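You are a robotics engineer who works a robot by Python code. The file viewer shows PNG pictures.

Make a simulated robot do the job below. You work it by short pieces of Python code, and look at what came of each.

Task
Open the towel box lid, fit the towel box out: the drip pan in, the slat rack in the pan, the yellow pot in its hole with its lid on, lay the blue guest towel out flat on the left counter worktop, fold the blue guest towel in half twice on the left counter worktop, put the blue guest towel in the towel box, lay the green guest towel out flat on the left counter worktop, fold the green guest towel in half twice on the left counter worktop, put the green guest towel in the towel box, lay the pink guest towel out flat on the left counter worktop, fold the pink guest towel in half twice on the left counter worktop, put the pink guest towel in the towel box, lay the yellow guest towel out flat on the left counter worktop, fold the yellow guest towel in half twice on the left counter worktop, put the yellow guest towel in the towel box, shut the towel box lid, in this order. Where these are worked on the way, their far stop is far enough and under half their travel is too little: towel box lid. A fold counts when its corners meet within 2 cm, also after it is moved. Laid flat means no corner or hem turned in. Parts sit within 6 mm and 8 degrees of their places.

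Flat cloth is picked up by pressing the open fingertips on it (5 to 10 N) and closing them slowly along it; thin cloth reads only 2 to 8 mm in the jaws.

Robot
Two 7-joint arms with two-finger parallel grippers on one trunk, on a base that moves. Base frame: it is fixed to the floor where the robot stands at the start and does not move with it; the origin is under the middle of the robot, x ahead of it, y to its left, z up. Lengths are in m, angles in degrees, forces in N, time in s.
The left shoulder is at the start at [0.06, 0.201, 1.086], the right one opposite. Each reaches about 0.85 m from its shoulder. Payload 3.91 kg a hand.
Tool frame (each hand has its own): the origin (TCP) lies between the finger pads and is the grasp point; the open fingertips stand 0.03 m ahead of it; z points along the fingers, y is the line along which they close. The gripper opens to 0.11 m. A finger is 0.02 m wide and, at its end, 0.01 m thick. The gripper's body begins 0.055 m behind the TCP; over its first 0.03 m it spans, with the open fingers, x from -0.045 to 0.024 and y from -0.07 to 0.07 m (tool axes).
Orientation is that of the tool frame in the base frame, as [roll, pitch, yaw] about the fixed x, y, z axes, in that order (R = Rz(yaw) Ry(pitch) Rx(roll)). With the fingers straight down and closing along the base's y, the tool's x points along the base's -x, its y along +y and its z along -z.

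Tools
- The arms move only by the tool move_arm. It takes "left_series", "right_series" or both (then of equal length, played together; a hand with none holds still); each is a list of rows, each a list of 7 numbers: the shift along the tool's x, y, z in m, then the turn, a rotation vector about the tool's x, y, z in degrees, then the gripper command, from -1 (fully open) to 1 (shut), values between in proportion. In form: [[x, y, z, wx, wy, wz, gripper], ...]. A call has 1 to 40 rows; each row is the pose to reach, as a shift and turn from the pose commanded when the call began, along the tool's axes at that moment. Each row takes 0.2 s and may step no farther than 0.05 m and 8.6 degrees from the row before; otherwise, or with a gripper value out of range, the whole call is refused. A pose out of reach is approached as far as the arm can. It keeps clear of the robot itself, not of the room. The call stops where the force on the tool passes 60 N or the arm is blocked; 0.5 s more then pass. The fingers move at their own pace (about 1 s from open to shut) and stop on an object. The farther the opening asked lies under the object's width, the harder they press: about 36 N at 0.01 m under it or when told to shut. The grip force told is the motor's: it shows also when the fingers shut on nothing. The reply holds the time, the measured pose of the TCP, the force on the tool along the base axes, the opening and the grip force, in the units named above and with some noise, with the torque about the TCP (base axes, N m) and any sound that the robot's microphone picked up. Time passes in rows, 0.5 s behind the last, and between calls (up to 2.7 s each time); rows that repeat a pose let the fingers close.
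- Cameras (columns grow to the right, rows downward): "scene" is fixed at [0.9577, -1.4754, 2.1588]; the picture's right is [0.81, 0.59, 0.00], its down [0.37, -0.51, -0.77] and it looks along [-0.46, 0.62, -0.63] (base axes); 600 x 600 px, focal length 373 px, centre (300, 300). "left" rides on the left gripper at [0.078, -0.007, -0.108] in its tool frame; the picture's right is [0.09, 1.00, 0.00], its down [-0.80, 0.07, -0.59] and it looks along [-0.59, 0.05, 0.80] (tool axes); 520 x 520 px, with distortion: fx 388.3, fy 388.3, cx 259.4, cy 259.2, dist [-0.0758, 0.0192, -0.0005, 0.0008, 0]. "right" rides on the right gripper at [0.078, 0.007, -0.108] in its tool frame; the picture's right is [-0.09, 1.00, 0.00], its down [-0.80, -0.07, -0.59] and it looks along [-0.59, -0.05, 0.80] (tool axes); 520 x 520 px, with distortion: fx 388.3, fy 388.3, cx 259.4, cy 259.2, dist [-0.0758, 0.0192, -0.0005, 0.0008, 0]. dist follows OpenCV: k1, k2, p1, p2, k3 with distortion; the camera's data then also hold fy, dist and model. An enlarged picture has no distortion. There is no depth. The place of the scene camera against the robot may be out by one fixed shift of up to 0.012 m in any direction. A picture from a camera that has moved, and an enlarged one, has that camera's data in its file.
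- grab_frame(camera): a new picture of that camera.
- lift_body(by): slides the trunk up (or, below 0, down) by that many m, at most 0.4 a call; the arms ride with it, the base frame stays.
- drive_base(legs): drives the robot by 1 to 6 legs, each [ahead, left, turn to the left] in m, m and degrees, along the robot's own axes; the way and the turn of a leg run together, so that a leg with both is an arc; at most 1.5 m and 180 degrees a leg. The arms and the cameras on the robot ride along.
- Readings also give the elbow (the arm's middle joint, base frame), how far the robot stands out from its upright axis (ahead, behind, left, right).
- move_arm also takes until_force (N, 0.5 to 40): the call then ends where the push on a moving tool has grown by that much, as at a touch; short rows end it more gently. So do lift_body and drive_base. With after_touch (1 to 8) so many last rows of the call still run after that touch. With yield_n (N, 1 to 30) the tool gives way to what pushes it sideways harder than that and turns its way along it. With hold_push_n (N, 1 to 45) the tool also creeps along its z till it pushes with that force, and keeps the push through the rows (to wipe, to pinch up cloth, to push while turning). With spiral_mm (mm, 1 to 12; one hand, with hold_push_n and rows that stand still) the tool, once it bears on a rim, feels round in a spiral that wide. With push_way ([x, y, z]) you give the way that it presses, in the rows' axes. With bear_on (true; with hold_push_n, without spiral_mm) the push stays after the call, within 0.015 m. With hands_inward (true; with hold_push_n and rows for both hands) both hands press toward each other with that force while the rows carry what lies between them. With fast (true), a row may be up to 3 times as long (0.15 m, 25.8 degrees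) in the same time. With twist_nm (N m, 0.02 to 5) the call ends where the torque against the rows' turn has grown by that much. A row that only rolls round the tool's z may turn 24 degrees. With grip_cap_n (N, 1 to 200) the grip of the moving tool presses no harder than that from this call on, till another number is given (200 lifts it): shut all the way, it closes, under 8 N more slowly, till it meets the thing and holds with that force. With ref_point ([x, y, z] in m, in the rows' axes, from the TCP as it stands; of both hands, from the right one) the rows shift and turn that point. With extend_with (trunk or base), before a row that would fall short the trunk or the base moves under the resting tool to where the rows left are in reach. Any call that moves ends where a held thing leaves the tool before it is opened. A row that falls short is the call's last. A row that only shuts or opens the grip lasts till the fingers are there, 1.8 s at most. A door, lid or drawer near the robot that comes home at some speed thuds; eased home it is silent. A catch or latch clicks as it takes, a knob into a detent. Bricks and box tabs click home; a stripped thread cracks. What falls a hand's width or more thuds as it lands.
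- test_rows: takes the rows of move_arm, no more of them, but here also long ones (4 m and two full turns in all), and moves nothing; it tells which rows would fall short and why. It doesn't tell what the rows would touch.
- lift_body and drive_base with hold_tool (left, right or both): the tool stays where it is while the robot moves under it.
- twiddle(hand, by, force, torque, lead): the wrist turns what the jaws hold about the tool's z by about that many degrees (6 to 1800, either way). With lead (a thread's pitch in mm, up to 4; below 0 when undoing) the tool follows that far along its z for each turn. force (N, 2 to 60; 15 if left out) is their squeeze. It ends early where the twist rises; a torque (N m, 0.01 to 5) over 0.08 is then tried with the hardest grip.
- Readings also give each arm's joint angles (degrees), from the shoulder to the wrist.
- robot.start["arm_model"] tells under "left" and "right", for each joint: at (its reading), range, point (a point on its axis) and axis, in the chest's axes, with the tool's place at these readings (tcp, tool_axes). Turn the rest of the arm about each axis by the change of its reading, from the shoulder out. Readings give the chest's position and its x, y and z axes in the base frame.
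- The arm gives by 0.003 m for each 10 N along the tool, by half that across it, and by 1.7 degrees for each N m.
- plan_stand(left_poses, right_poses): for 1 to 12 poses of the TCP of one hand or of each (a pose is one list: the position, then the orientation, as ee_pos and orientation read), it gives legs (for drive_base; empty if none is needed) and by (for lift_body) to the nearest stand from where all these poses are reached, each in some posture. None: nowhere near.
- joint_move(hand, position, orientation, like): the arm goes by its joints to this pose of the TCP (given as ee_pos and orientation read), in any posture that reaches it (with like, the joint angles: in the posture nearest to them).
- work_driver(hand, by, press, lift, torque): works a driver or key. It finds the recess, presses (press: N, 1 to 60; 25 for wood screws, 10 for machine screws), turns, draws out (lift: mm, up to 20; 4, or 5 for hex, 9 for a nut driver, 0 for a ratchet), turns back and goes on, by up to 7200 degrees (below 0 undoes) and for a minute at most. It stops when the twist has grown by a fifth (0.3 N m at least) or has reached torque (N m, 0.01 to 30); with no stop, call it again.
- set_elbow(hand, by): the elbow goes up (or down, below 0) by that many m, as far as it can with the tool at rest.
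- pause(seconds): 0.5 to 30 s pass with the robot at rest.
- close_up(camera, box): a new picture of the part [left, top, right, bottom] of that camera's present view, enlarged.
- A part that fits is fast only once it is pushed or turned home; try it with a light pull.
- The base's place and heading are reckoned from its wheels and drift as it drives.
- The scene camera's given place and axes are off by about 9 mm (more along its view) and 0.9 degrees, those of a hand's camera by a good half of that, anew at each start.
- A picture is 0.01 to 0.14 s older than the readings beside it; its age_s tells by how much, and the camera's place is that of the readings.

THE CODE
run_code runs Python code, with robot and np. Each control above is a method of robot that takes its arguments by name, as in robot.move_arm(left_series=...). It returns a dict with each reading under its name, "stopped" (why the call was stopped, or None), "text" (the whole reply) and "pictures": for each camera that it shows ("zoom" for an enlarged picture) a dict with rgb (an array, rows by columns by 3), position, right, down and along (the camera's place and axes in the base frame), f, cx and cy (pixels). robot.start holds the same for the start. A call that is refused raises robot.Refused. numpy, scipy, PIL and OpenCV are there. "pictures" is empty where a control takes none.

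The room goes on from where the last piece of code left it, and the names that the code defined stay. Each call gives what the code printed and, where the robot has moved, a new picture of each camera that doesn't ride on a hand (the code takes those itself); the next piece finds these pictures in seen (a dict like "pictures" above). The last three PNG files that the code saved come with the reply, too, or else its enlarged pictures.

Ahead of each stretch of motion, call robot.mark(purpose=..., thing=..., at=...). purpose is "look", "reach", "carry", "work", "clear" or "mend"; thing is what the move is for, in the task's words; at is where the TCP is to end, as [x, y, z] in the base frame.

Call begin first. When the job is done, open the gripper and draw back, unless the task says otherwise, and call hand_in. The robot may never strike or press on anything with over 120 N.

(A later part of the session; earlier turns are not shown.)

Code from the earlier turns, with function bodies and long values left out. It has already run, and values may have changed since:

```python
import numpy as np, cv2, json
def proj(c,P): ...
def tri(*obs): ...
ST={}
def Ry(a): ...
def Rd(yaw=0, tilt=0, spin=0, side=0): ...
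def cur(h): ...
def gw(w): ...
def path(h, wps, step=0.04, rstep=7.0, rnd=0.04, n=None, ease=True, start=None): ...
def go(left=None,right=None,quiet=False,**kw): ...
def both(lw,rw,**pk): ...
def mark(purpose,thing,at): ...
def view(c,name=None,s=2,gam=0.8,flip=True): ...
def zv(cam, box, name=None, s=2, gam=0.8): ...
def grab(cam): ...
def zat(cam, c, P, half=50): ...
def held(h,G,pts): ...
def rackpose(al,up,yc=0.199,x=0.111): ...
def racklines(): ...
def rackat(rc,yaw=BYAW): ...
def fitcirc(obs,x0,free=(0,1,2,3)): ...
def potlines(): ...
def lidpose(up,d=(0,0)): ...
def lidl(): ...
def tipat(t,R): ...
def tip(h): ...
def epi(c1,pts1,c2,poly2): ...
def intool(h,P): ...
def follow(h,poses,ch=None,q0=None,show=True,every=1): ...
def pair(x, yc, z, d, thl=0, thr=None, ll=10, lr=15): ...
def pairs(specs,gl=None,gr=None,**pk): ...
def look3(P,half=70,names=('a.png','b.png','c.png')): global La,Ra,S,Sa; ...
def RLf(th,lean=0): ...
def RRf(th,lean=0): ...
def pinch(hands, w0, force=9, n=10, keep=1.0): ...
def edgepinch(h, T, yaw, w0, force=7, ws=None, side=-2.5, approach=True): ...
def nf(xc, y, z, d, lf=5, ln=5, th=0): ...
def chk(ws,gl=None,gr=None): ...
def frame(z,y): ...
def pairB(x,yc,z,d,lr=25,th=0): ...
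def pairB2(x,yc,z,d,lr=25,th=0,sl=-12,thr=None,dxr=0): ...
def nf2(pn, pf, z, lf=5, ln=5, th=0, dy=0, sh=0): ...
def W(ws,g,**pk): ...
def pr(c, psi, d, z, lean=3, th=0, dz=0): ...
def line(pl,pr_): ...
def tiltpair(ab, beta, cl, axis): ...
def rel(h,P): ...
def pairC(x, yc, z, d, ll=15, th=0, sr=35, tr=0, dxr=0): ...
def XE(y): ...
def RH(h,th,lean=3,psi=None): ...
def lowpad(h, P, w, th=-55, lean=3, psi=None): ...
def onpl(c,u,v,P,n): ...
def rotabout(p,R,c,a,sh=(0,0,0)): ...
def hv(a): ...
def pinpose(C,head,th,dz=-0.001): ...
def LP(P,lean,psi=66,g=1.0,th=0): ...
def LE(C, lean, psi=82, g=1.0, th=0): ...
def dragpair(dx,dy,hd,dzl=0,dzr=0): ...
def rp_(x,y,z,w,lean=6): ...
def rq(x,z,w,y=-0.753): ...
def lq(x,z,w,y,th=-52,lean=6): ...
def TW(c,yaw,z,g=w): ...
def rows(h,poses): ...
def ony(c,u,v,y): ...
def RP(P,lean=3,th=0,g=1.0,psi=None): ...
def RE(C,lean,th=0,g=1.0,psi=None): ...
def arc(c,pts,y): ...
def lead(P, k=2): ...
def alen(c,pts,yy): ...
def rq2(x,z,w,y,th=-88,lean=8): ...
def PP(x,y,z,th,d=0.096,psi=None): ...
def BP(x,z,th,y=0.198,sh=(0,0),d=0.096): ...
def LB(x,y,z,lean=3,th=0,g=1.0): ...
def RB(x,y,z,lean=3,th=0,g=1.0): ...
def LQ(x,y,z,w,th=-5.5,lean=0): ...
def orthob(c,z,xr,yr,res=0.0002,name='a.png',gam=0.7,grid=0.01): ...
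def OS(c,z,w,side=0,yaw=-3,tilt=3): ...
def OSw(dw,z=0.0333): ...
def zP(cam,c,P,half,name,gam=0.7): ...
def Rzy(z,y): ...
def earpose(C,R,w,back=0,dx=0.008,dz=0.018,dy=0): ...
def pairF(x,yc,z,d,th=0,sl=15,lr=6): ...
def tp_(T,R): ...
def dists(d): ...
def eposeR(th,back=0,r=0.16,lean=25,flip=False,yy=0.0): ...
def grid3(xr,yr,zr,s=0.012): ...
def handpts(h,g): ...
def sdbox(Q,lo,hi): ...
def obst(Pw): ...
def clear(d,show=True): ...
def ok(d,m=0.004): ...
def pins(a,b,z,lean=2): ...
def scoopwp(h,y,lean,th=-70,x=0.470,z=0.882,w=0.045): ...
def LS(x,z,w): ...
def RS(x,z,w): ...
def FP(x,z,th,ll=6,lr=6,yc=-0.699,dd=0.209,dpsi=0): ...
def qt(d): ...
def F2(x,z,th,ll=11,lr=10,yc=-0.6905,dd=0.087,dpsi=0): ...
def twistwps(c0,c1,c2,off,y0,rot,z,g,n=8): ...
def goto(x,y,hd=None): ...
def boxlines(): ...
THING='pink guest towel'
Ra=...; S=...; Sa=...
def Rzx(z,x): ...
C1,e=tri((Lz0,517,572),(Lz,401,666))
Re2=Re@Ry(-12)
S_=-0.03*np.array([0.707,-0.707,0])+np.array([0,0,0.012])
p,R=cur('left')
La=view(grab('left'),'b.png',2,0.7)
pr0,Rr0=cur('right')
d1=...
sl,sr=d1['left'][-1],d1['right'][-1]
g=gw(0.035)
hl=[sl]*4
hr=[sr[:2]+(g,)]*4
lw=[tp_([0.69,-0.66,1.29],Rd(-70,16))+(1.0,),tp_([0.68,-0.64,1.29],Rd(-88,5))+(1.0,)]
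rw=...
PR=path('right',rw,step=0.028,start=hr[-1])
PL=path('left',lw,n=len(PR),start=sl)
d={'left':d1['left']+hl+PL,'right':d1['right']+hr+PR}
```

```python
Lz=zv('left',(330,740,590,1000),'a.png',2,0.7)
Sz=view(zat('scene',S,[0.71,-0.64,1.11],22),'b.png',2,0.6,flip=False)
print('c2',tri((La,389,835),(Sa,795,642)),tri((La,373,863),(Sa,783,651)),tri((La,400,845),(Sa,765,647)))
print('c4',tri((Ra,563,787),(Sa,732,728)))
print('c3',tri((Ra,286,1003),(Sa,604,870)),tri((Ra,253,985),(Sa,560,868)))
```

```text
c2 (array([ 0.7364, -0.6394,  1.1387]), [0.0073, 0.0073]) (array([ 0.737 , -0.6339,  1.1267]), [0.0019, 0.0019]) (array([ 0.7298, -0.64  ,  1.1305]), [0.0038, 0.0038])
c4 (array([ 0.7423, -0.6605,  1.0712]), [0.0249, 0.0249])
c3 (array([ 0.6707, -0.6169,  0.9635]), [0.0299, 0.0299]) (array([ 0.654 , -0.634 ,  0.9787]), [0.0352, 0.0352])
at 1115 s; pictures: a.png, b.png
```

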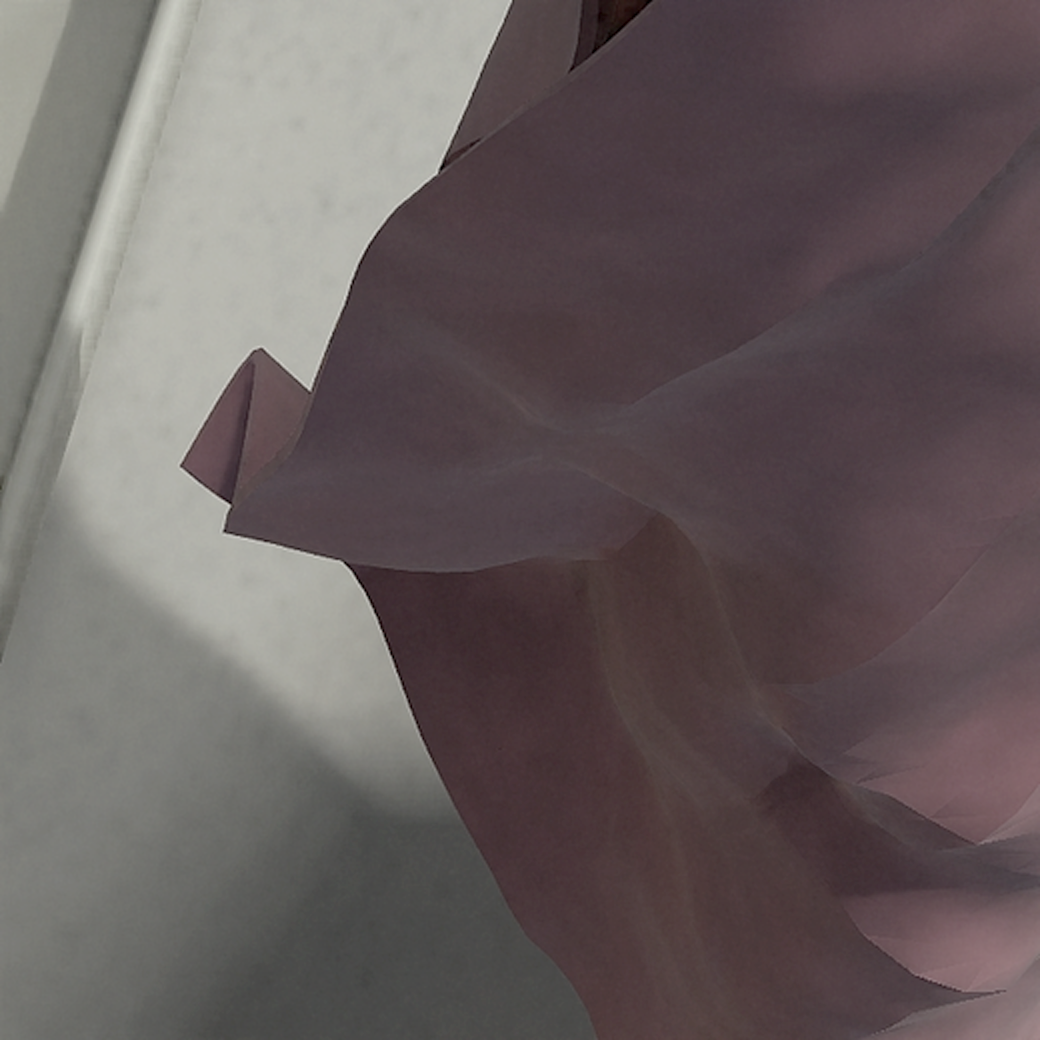

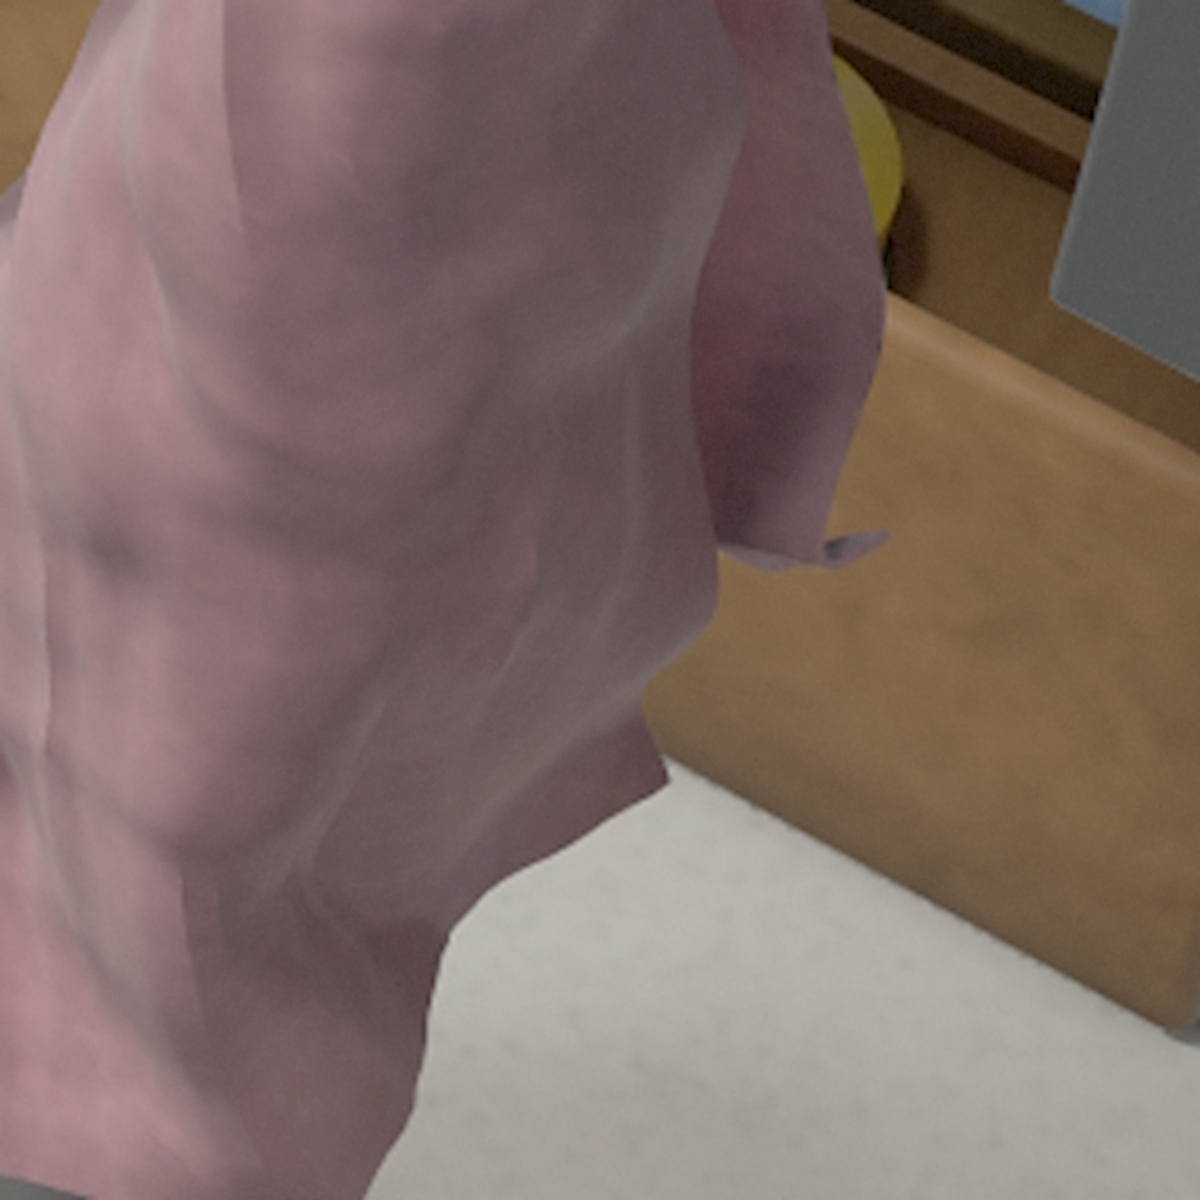

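```python
lw=[tp_([0.69,-0.67,1.285],Ry(-6)@Rd(-20,2))+(1.0,),tp_([0.705,-0.69,1.28],Ry(-8)@Rd(50,0))+(1.0,),tp_([0.715,-0.70,1.275],Ry(-8)@Rd(117,0))+(1.0,)]
rw=[tp_([0.605,-0.81,1.135],Rd(44,62))+(gw(0.026),),tp_([0.612,-0.80,1.15],Rd(40,60))+(gw(0.026),),tp_([0.615,-0.795,1.155],Rd(36,60))+(gw(0.026),)]
PL=path('left',lw,rstep=8); d=dict(left=PL,right=path('right',rw,n=len(PL)))
print(len(PL))
if ok(d):
    mark('work',THING,PL[-1][0]); go(**d)
    look3([0.69,-0.72,1.14],55)
    print(ST['left_elbow'],ST['right_elbow'])
```

```text
27
clearance mm: all over 25
every row is in reach
t=1120.5 stop=None
 l p=[0.7109, -0.7, 1.3039] o=[-172.9, -3.5, -63.4] F=[0.0, 0.0, 0.3] M=[0.0, 0.0, -0.03] w=0.0018 gf=36.0 q=[-61.7, 40.5, -53.2, 46.8, 9.8, 103.8, 136.9]
 r p=[0.5943, -0.8112, 1.1695] o=[179.7, 60.0, -144.2] F=[0.6, 0.4, -0.5] M=[-0.01, 0.02, -0.02] w=0.0259 gf=0.2 q=[-117.8, 43.7, -130.3, 136.4, 81.6, 56.1, -97.1]
  >> left joints allow a turn about the tool's z of: [330.0, -40.0] | right joints allow a turn about the tool's z of: [20.0, -70.0]
[0.41, -0.596, 1.395] [0.189, -0.787, 1.387]
at 1122 s; pictures: scene, a.png, b.png, c.png
```

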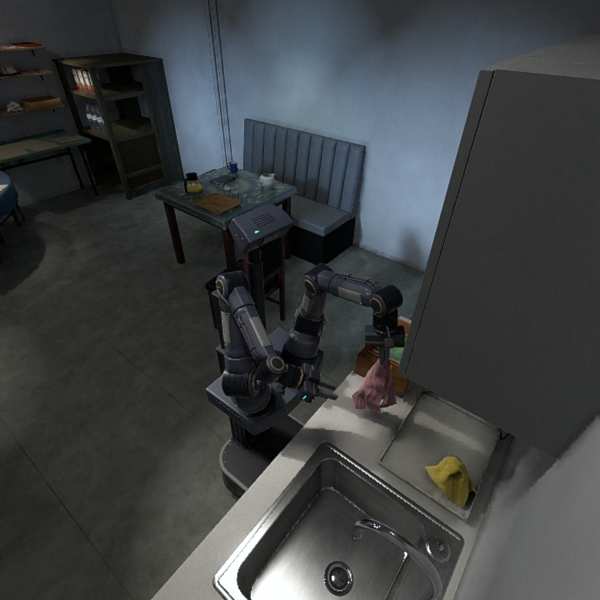

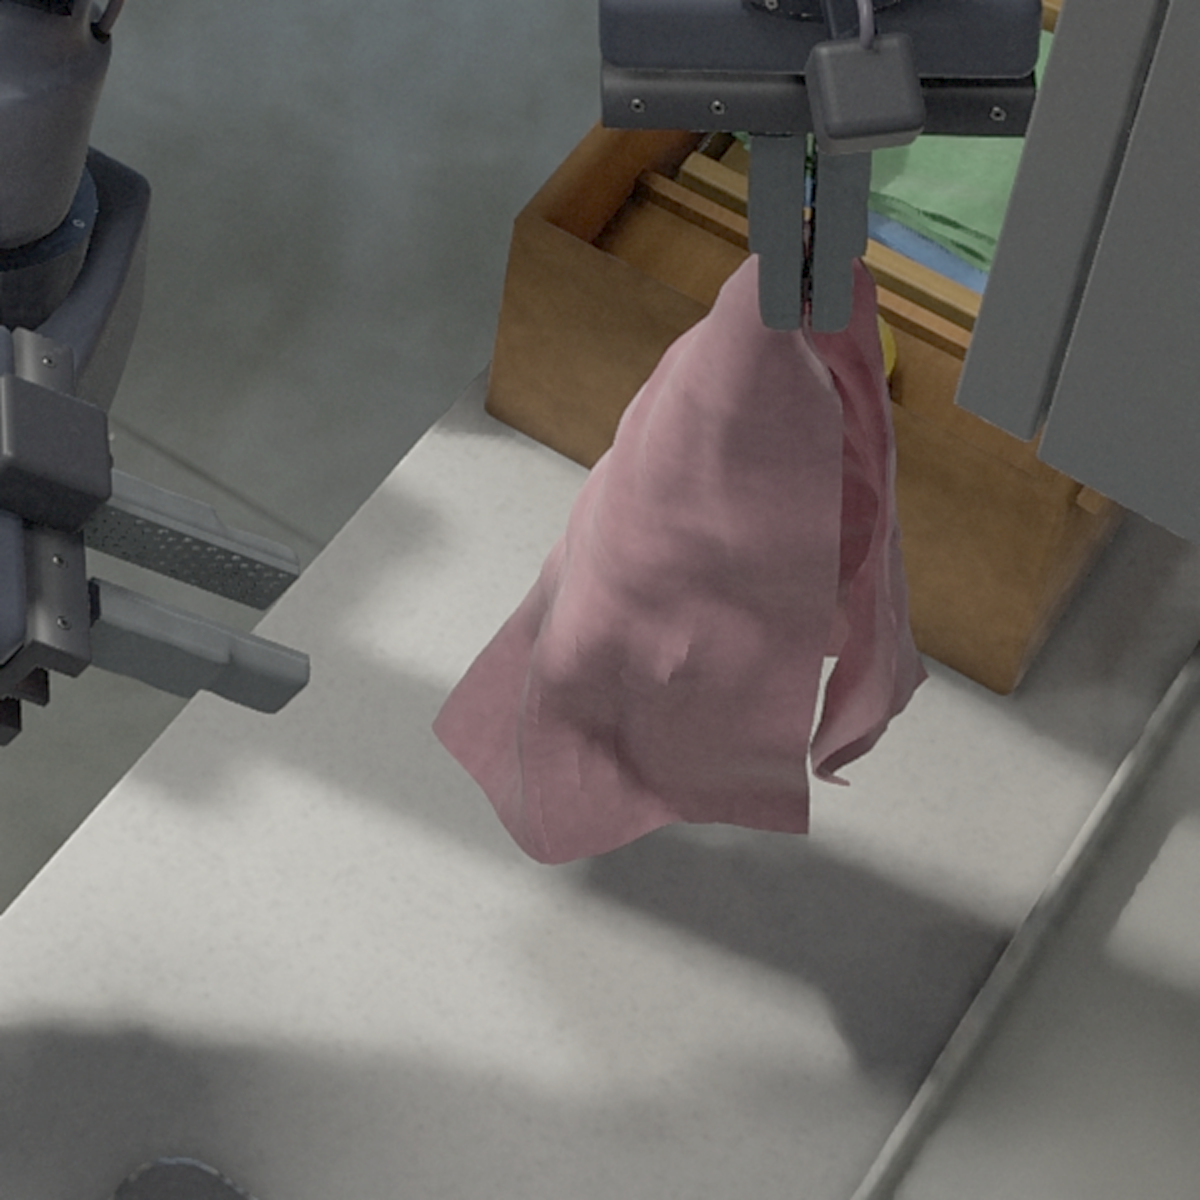

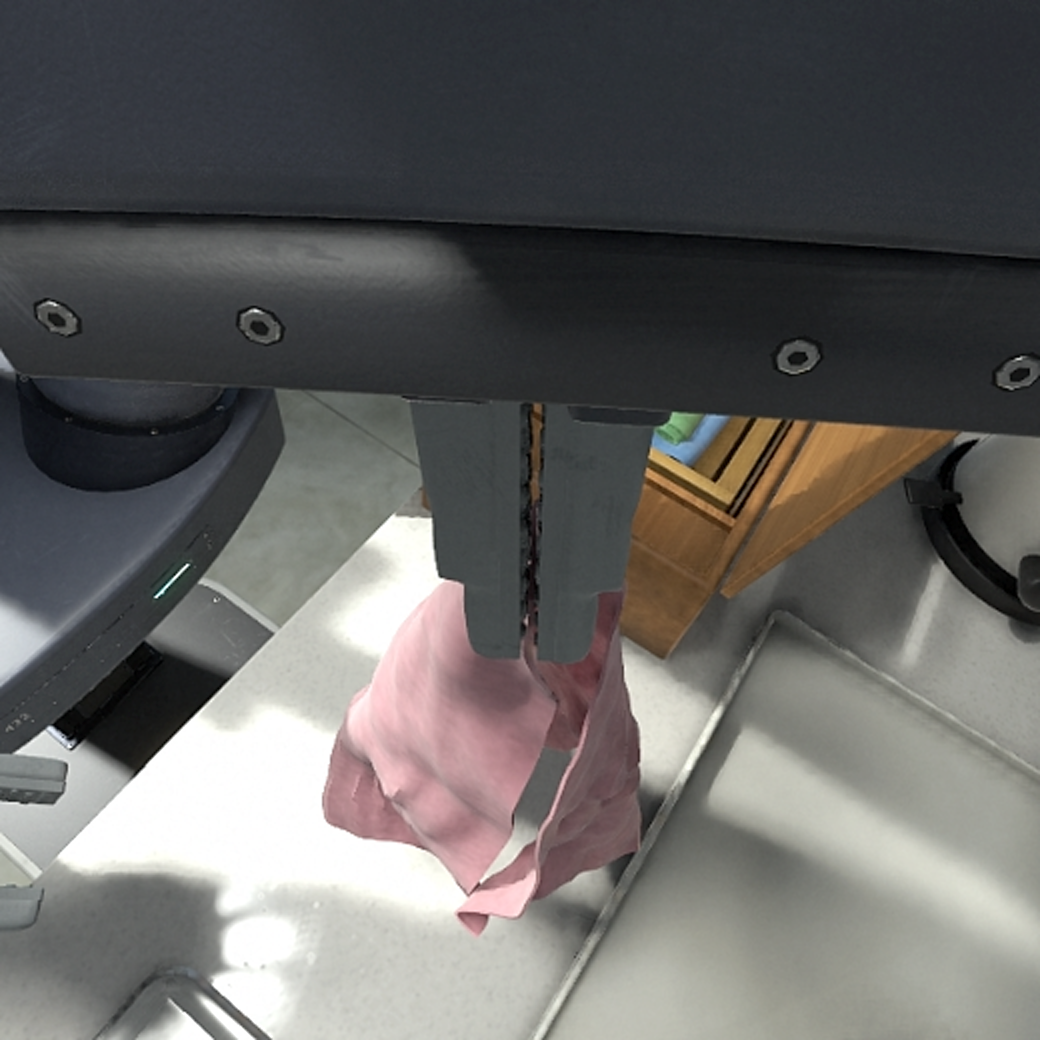

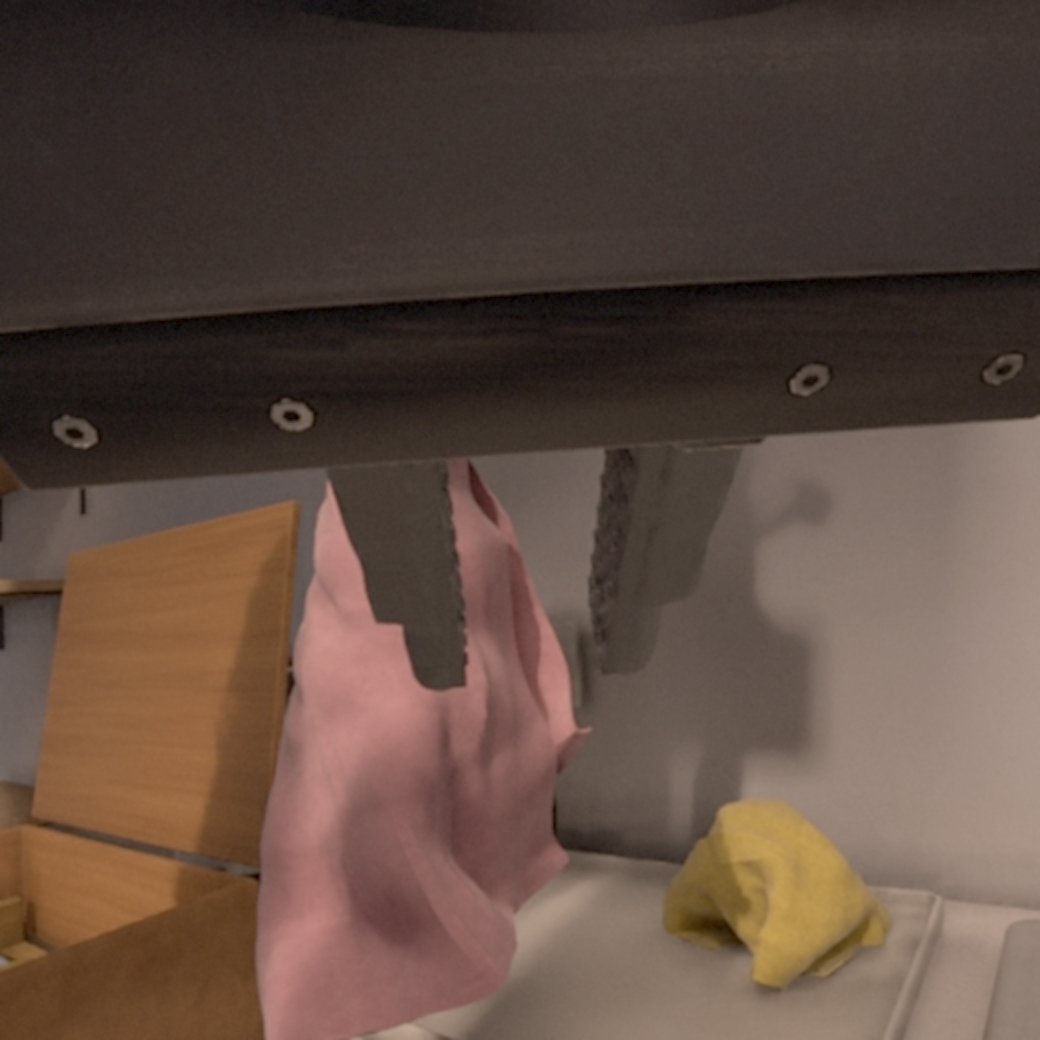

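```python
Lz=zv('left',(410,740,650,980),'a.png',2,0.8)
Rz1=zv('right',(470,620,730,880),'b.png',2,0.6)
Sz=view(zat('scene',S,[0.73,-0.75,1.13],18),'c.png',2,0.6,flip=False)
print('c4',tri((La,472,893),(Ra,568,862)),tri((La,472,893),(Sa,808,833)))
print('c2',tri((La,478,935),(Ra,591,731)),tri((La,478,935),(Sa,850,783)))
```

```text
c4 (array([ 0.7334, -0.7262,  1.0646]), [0.002, 0.002]) (array([ 0.7491, -0.7212,  1.0801]), [0.0174, 0.0174])
c2 (array([ 0.7415, -0.7399,  1.1122]), [0.0011, 0.0011]) (array([ 0.7596, -0.7368,  1.133 ]), [0.0191, 0.0191])
at 1125 s; pictures: a.png, b.png, c.png
```

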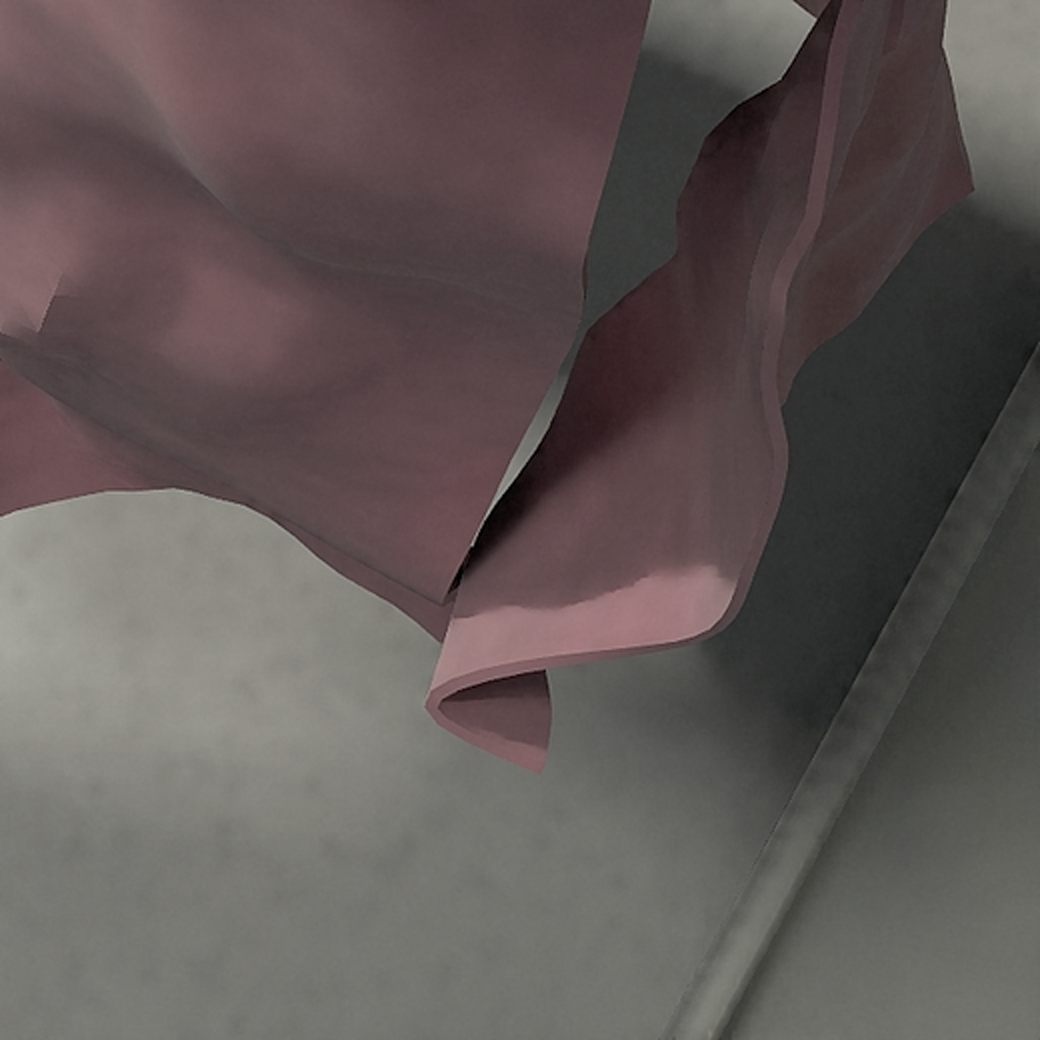

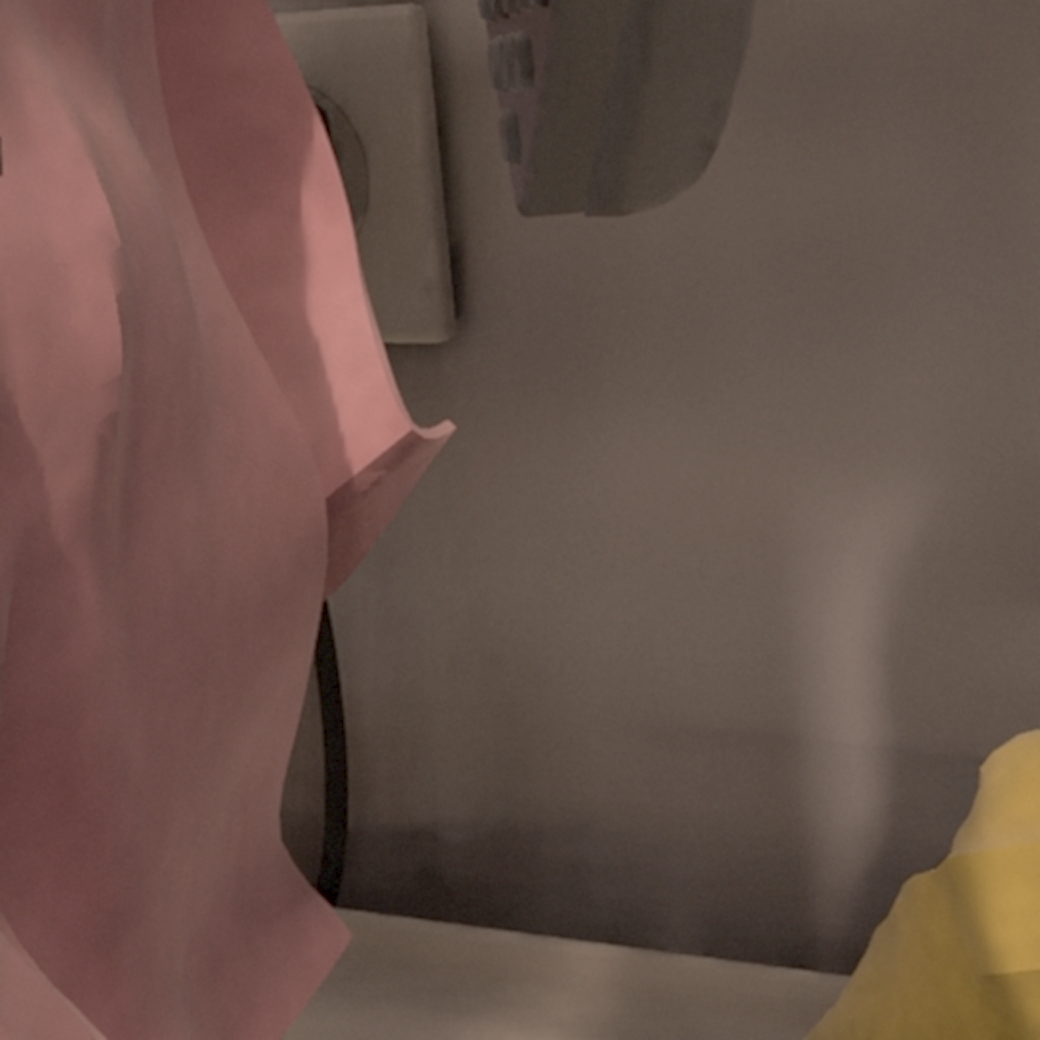

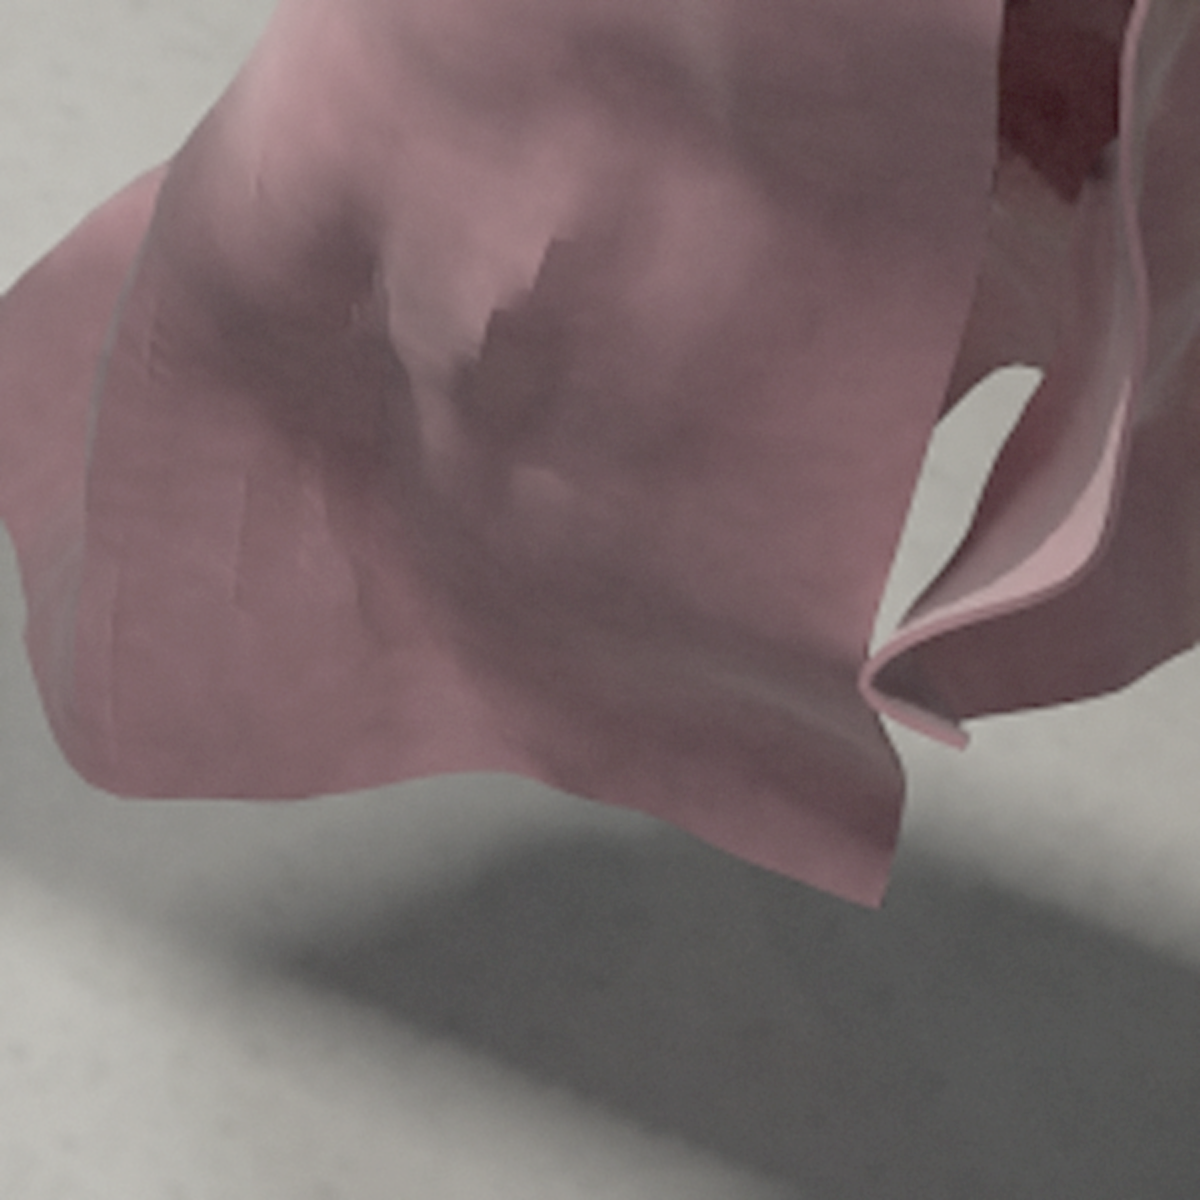

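```python
La=view(grab('left'),None,2,0.8); Ra=view(grab('right'),None,2,0.6)
Lz=zv('left',(400,660,700,960),'a.png',2,0.8)
Rz1=zv('right',(400,560,740,900),'b.png',2,0.6)
Sz=view(zat('scene',S,[0.73,-0.74,1.14],22),'c.png',2,0.6,flip=False)
```

```text
at 1126 s; pictures: a.png, b.png, c.png
```

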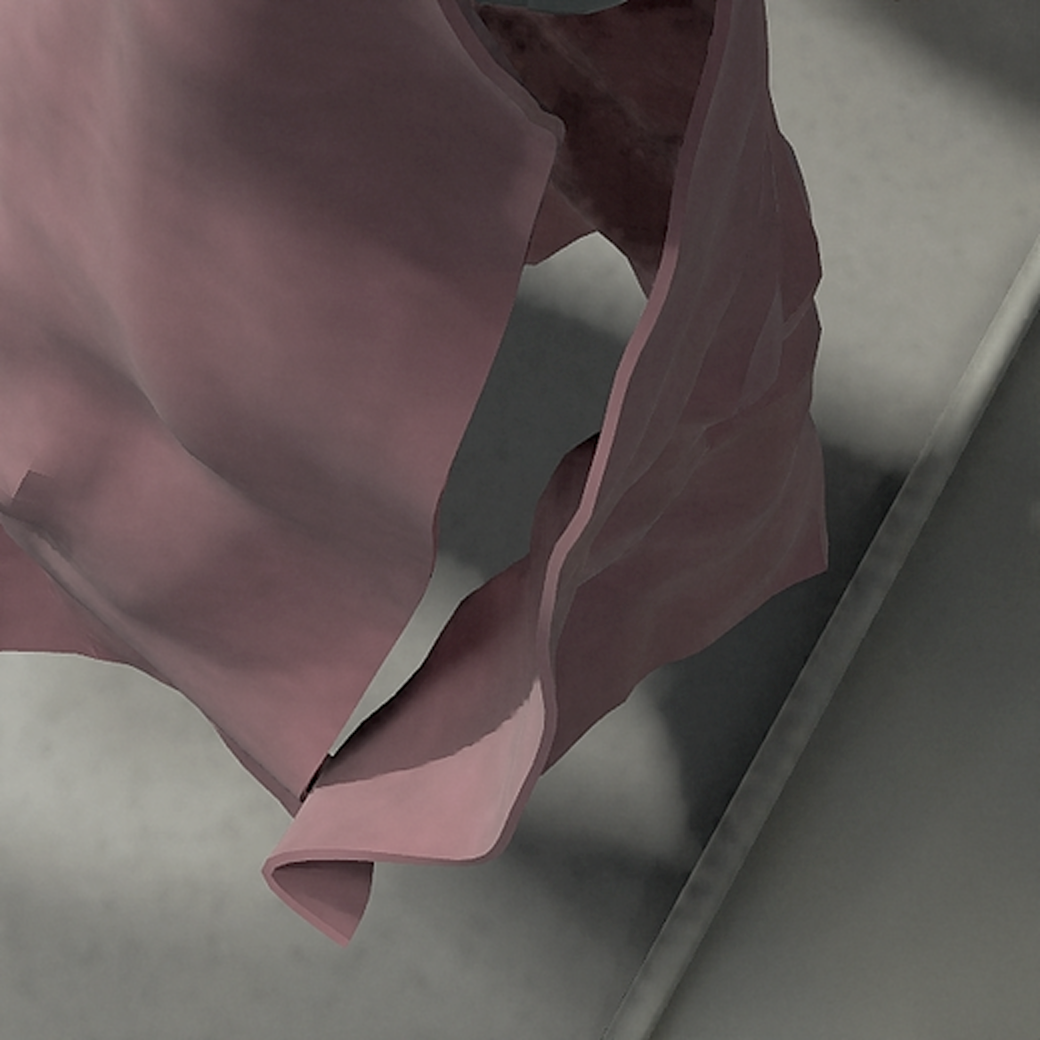

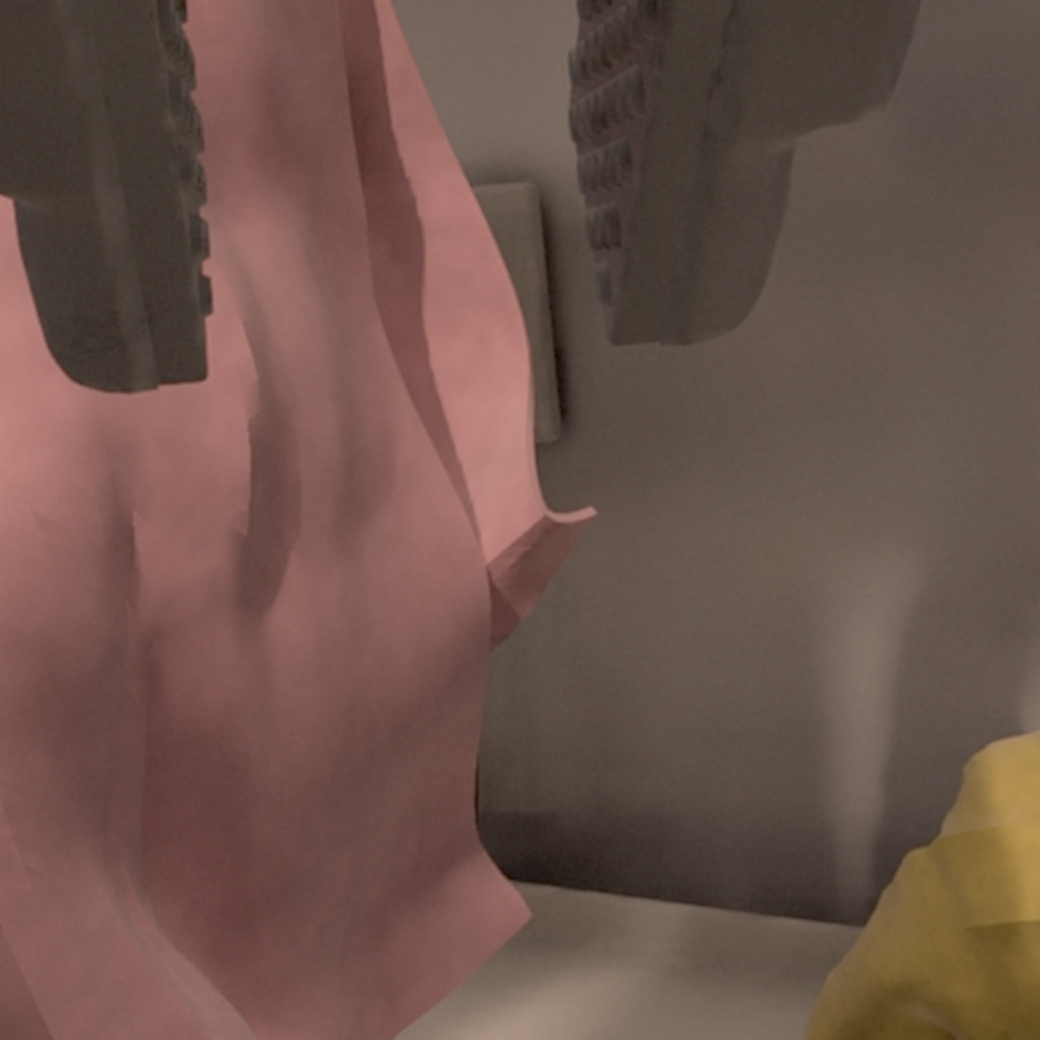

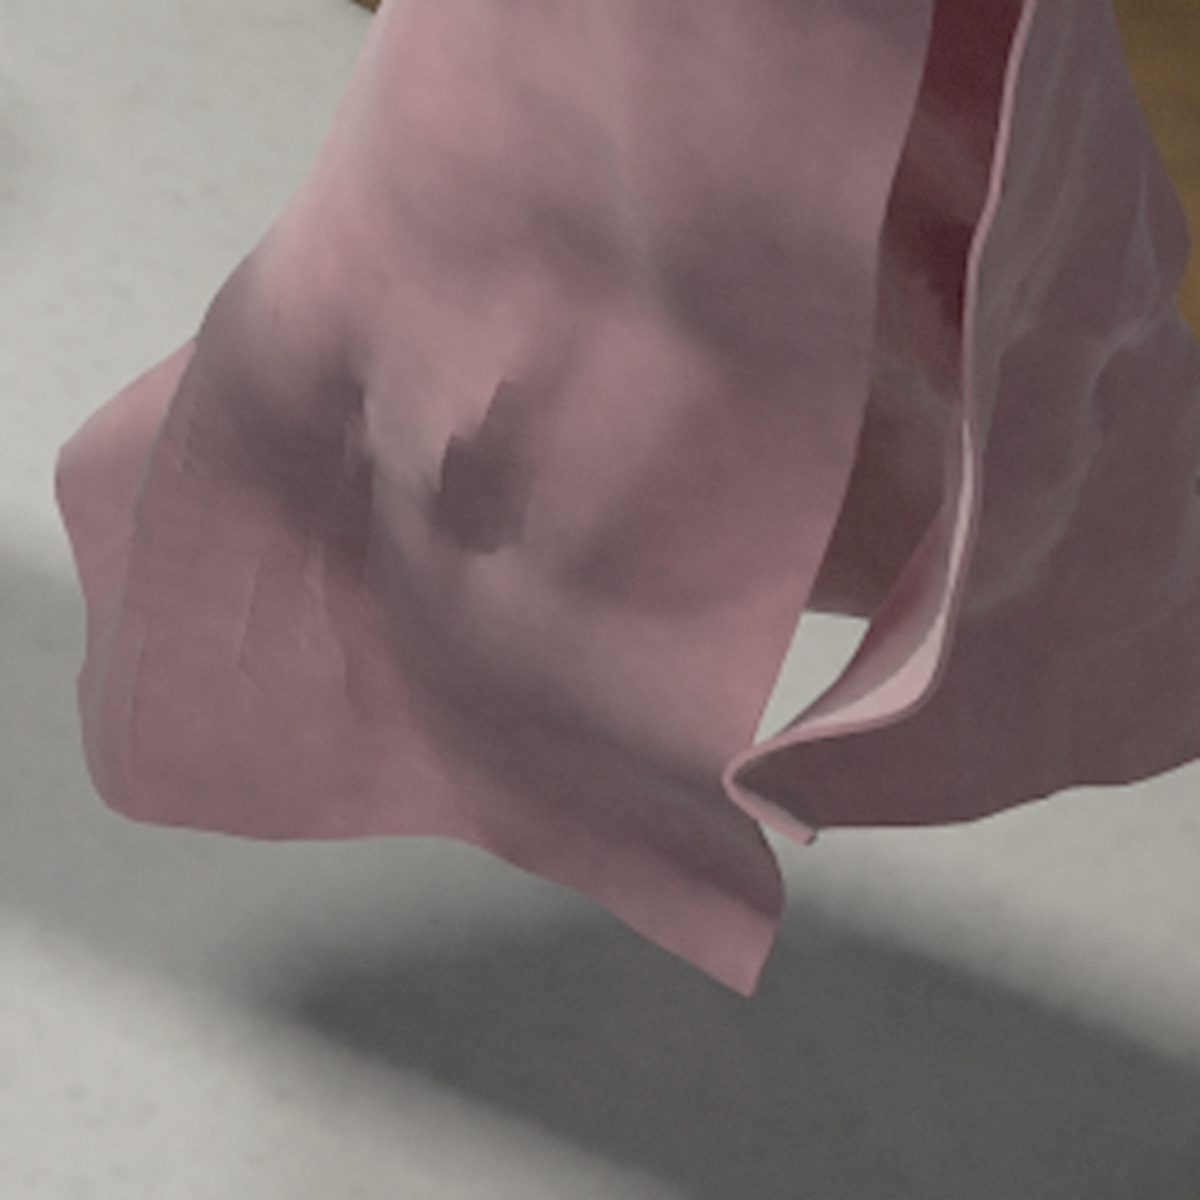

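```python
print('tip',tri((Lz,346,944),(Rz1,596,510)),'V',tri((Lz,266,871),(Rz1,549,512)))
print('c4',tri((Lz,300,812),(Rz1,532,914)))
hem=epi(Rz1,[(537,470),(533,400),(525,320),(500,250),(470,180),(430,90),(392,2)],Lz,[(270,866),(400,855),(490,853),(520,810),(547,740),(545,660),(553,570),(590,500),(620,380),(665,270),(690,140),(722,2)])
print('bottom hem',epi(Rz1,[(560,570),(522,620),(495,648)],Lz,[(346,944),(365,910),(373,865),(450,830),(545,775),(640,685),(720,640),(828,570)]))
print('c4 hem',epi(Rz1,[(478,830),(485,700),(488,580),(440,450),(385,320)],Lz,[(300,812),(335,750),(430,590),(437,510),(490,370),(525,265),(555,140)]))
```

```text
tip (array([ 0.748 , -0.7368,  1.1119]), [0.0003, 0.0003]) V (array([ 0.7372, -0.7359,  1.1135]), [0.0004, 0.0004])
c4 (array([ 0.7388, -0.7247,  1.0633]), [0.0026, 0.0026])
(537, 470) [283. 865.] [ 0.7381 -0.7346  1.1185] [0.0, 0.0]
(533, 400) [324. 861.] [ 0.7413 -0.7331  1.1268] [0.0, 0.0]
(525, 320) [412. 855.] [ 0.748  -0.7291  1.1364] [0.0, 0.0]
(500, 250) [514. 819.] [ 0.7542 -0.7225  1.1454] [0.0, 0.0]
(470, 180) [536. 769.] [ 0.7531 -0.7195  1.1551] [0.0, 0.0]
(430, 90) [546. 696.] [ 0.7499 -0.7162  1.1678] [0.0, 0.0]
(392, 2) [548. 623.] [ 0.7463 -0.7136  1.1802] [0.0, 0.0]
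(560, 570) [367. 901.] [ 0.7479 -0.7311  1.1041] [0.0, 0.0]
(522, 620) [402. 852.] [ 0.749  -0.724   1.0973] [0.0, 0.0]
(495, 648) [470. 819.] [ 0.754  -0.7163  1.0922] [0.0, 0.0]
bottom hem [array([ 0.7479, -0.7311,  1.1041]), array([ 0.749 , -0.724 ,  1.0973]), array([ 0.754 , -0.7163,  1.0922])]
(478, 830) [308. 797.] [ 0.7373 -0.7218  1.0736] [0.0001, 0.0001]
(485, 700) [306. 801.] [ 0.7372 -0.7246  1.0899] [0.0, 0.0]
(488, 580) [306. 801.] [ 0.737  -0.7266  1.1049] [0.0, 0.0]
(440, 450) [345. 733.] [ 0.7368 -0.7212  1.1212] [0.0, 0.0]
(385, 320) [394. 651.] [ 0.7366 -0.7146  1.138 ] [0.0001, 0.0001]
c4 hem [array([ 0.7373, -0.7218,  1.0736]), array([ 0.7372, -0.7246,  1.0899]), array([ 0.737 , -0.7266,  1.1049]), array([ 0.7368, -0.7212,  1.1212]), array([ 0.7366, -0.7146,  1.138 ])]
at 1126 s; pictures: none, as the robot has not moved
```

```python
Rh=Rzx([-0.05,0.95,-0.30],[0.05,-0.3,-0.95]); print(Rh.round(2))
H0=np.array([0.7525,-0.7195,1.155])
def hempose(H,R,w,back=0,dz=0.018): return (tipat(np.array(H)+(dz-back)*R[:,2],R),R,gw(w))
rw=[tp_([0.69,-0.80,1.17],Rd(64,66))+(gw(0.02),),hempose(H0,Rh,0.018,0.055)]
d=dict(right=path('right',rw,step=0.02,rstep=7))
dx=dict(right=path('right',rw+[hempose(H0,Rh,0.018,0),hempose(H0+0.055*Rh[:,0],Rh,0.005,0)],step=0.02,rstep=7),left=[cur('left')+(1.0,)])
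if ok(dx):
    mark('reach',THING,hempose(H0,Rh,0.018)[0]); go(**d)
    print(ST['right_elbow'])
    Ra=view(grab('right'),'b.png',2,0.6); La=view(grab('left'),'a.png',2,0.8)
```

```text
[[ 0.05 -1.   -0.05]
 [-0.3  -0.06  0.95]
 [-0.95 -0.03 -0.3 ]]
clearance mm: all over 25
every row is in reach
t=1129.7 stop=None
 r p=[0.7562, -0.7835, 1.1747] o=[-174.0, 72.5, -80.7] F=[0.3, 0.9, -0.6] M=[0.01, 0.02, 0.07] w=0.0169 gf=0.0 q=[-30.0, 42.3, -51.2, 79.8, 78.2, 101.5, -121.2]
  >> right joints allow a turn about the tool's z of: [290.0, -50.0]
[0.492, -0.888, 1.361]
at 1130 s; pictures: scene, b.png, a.png
```

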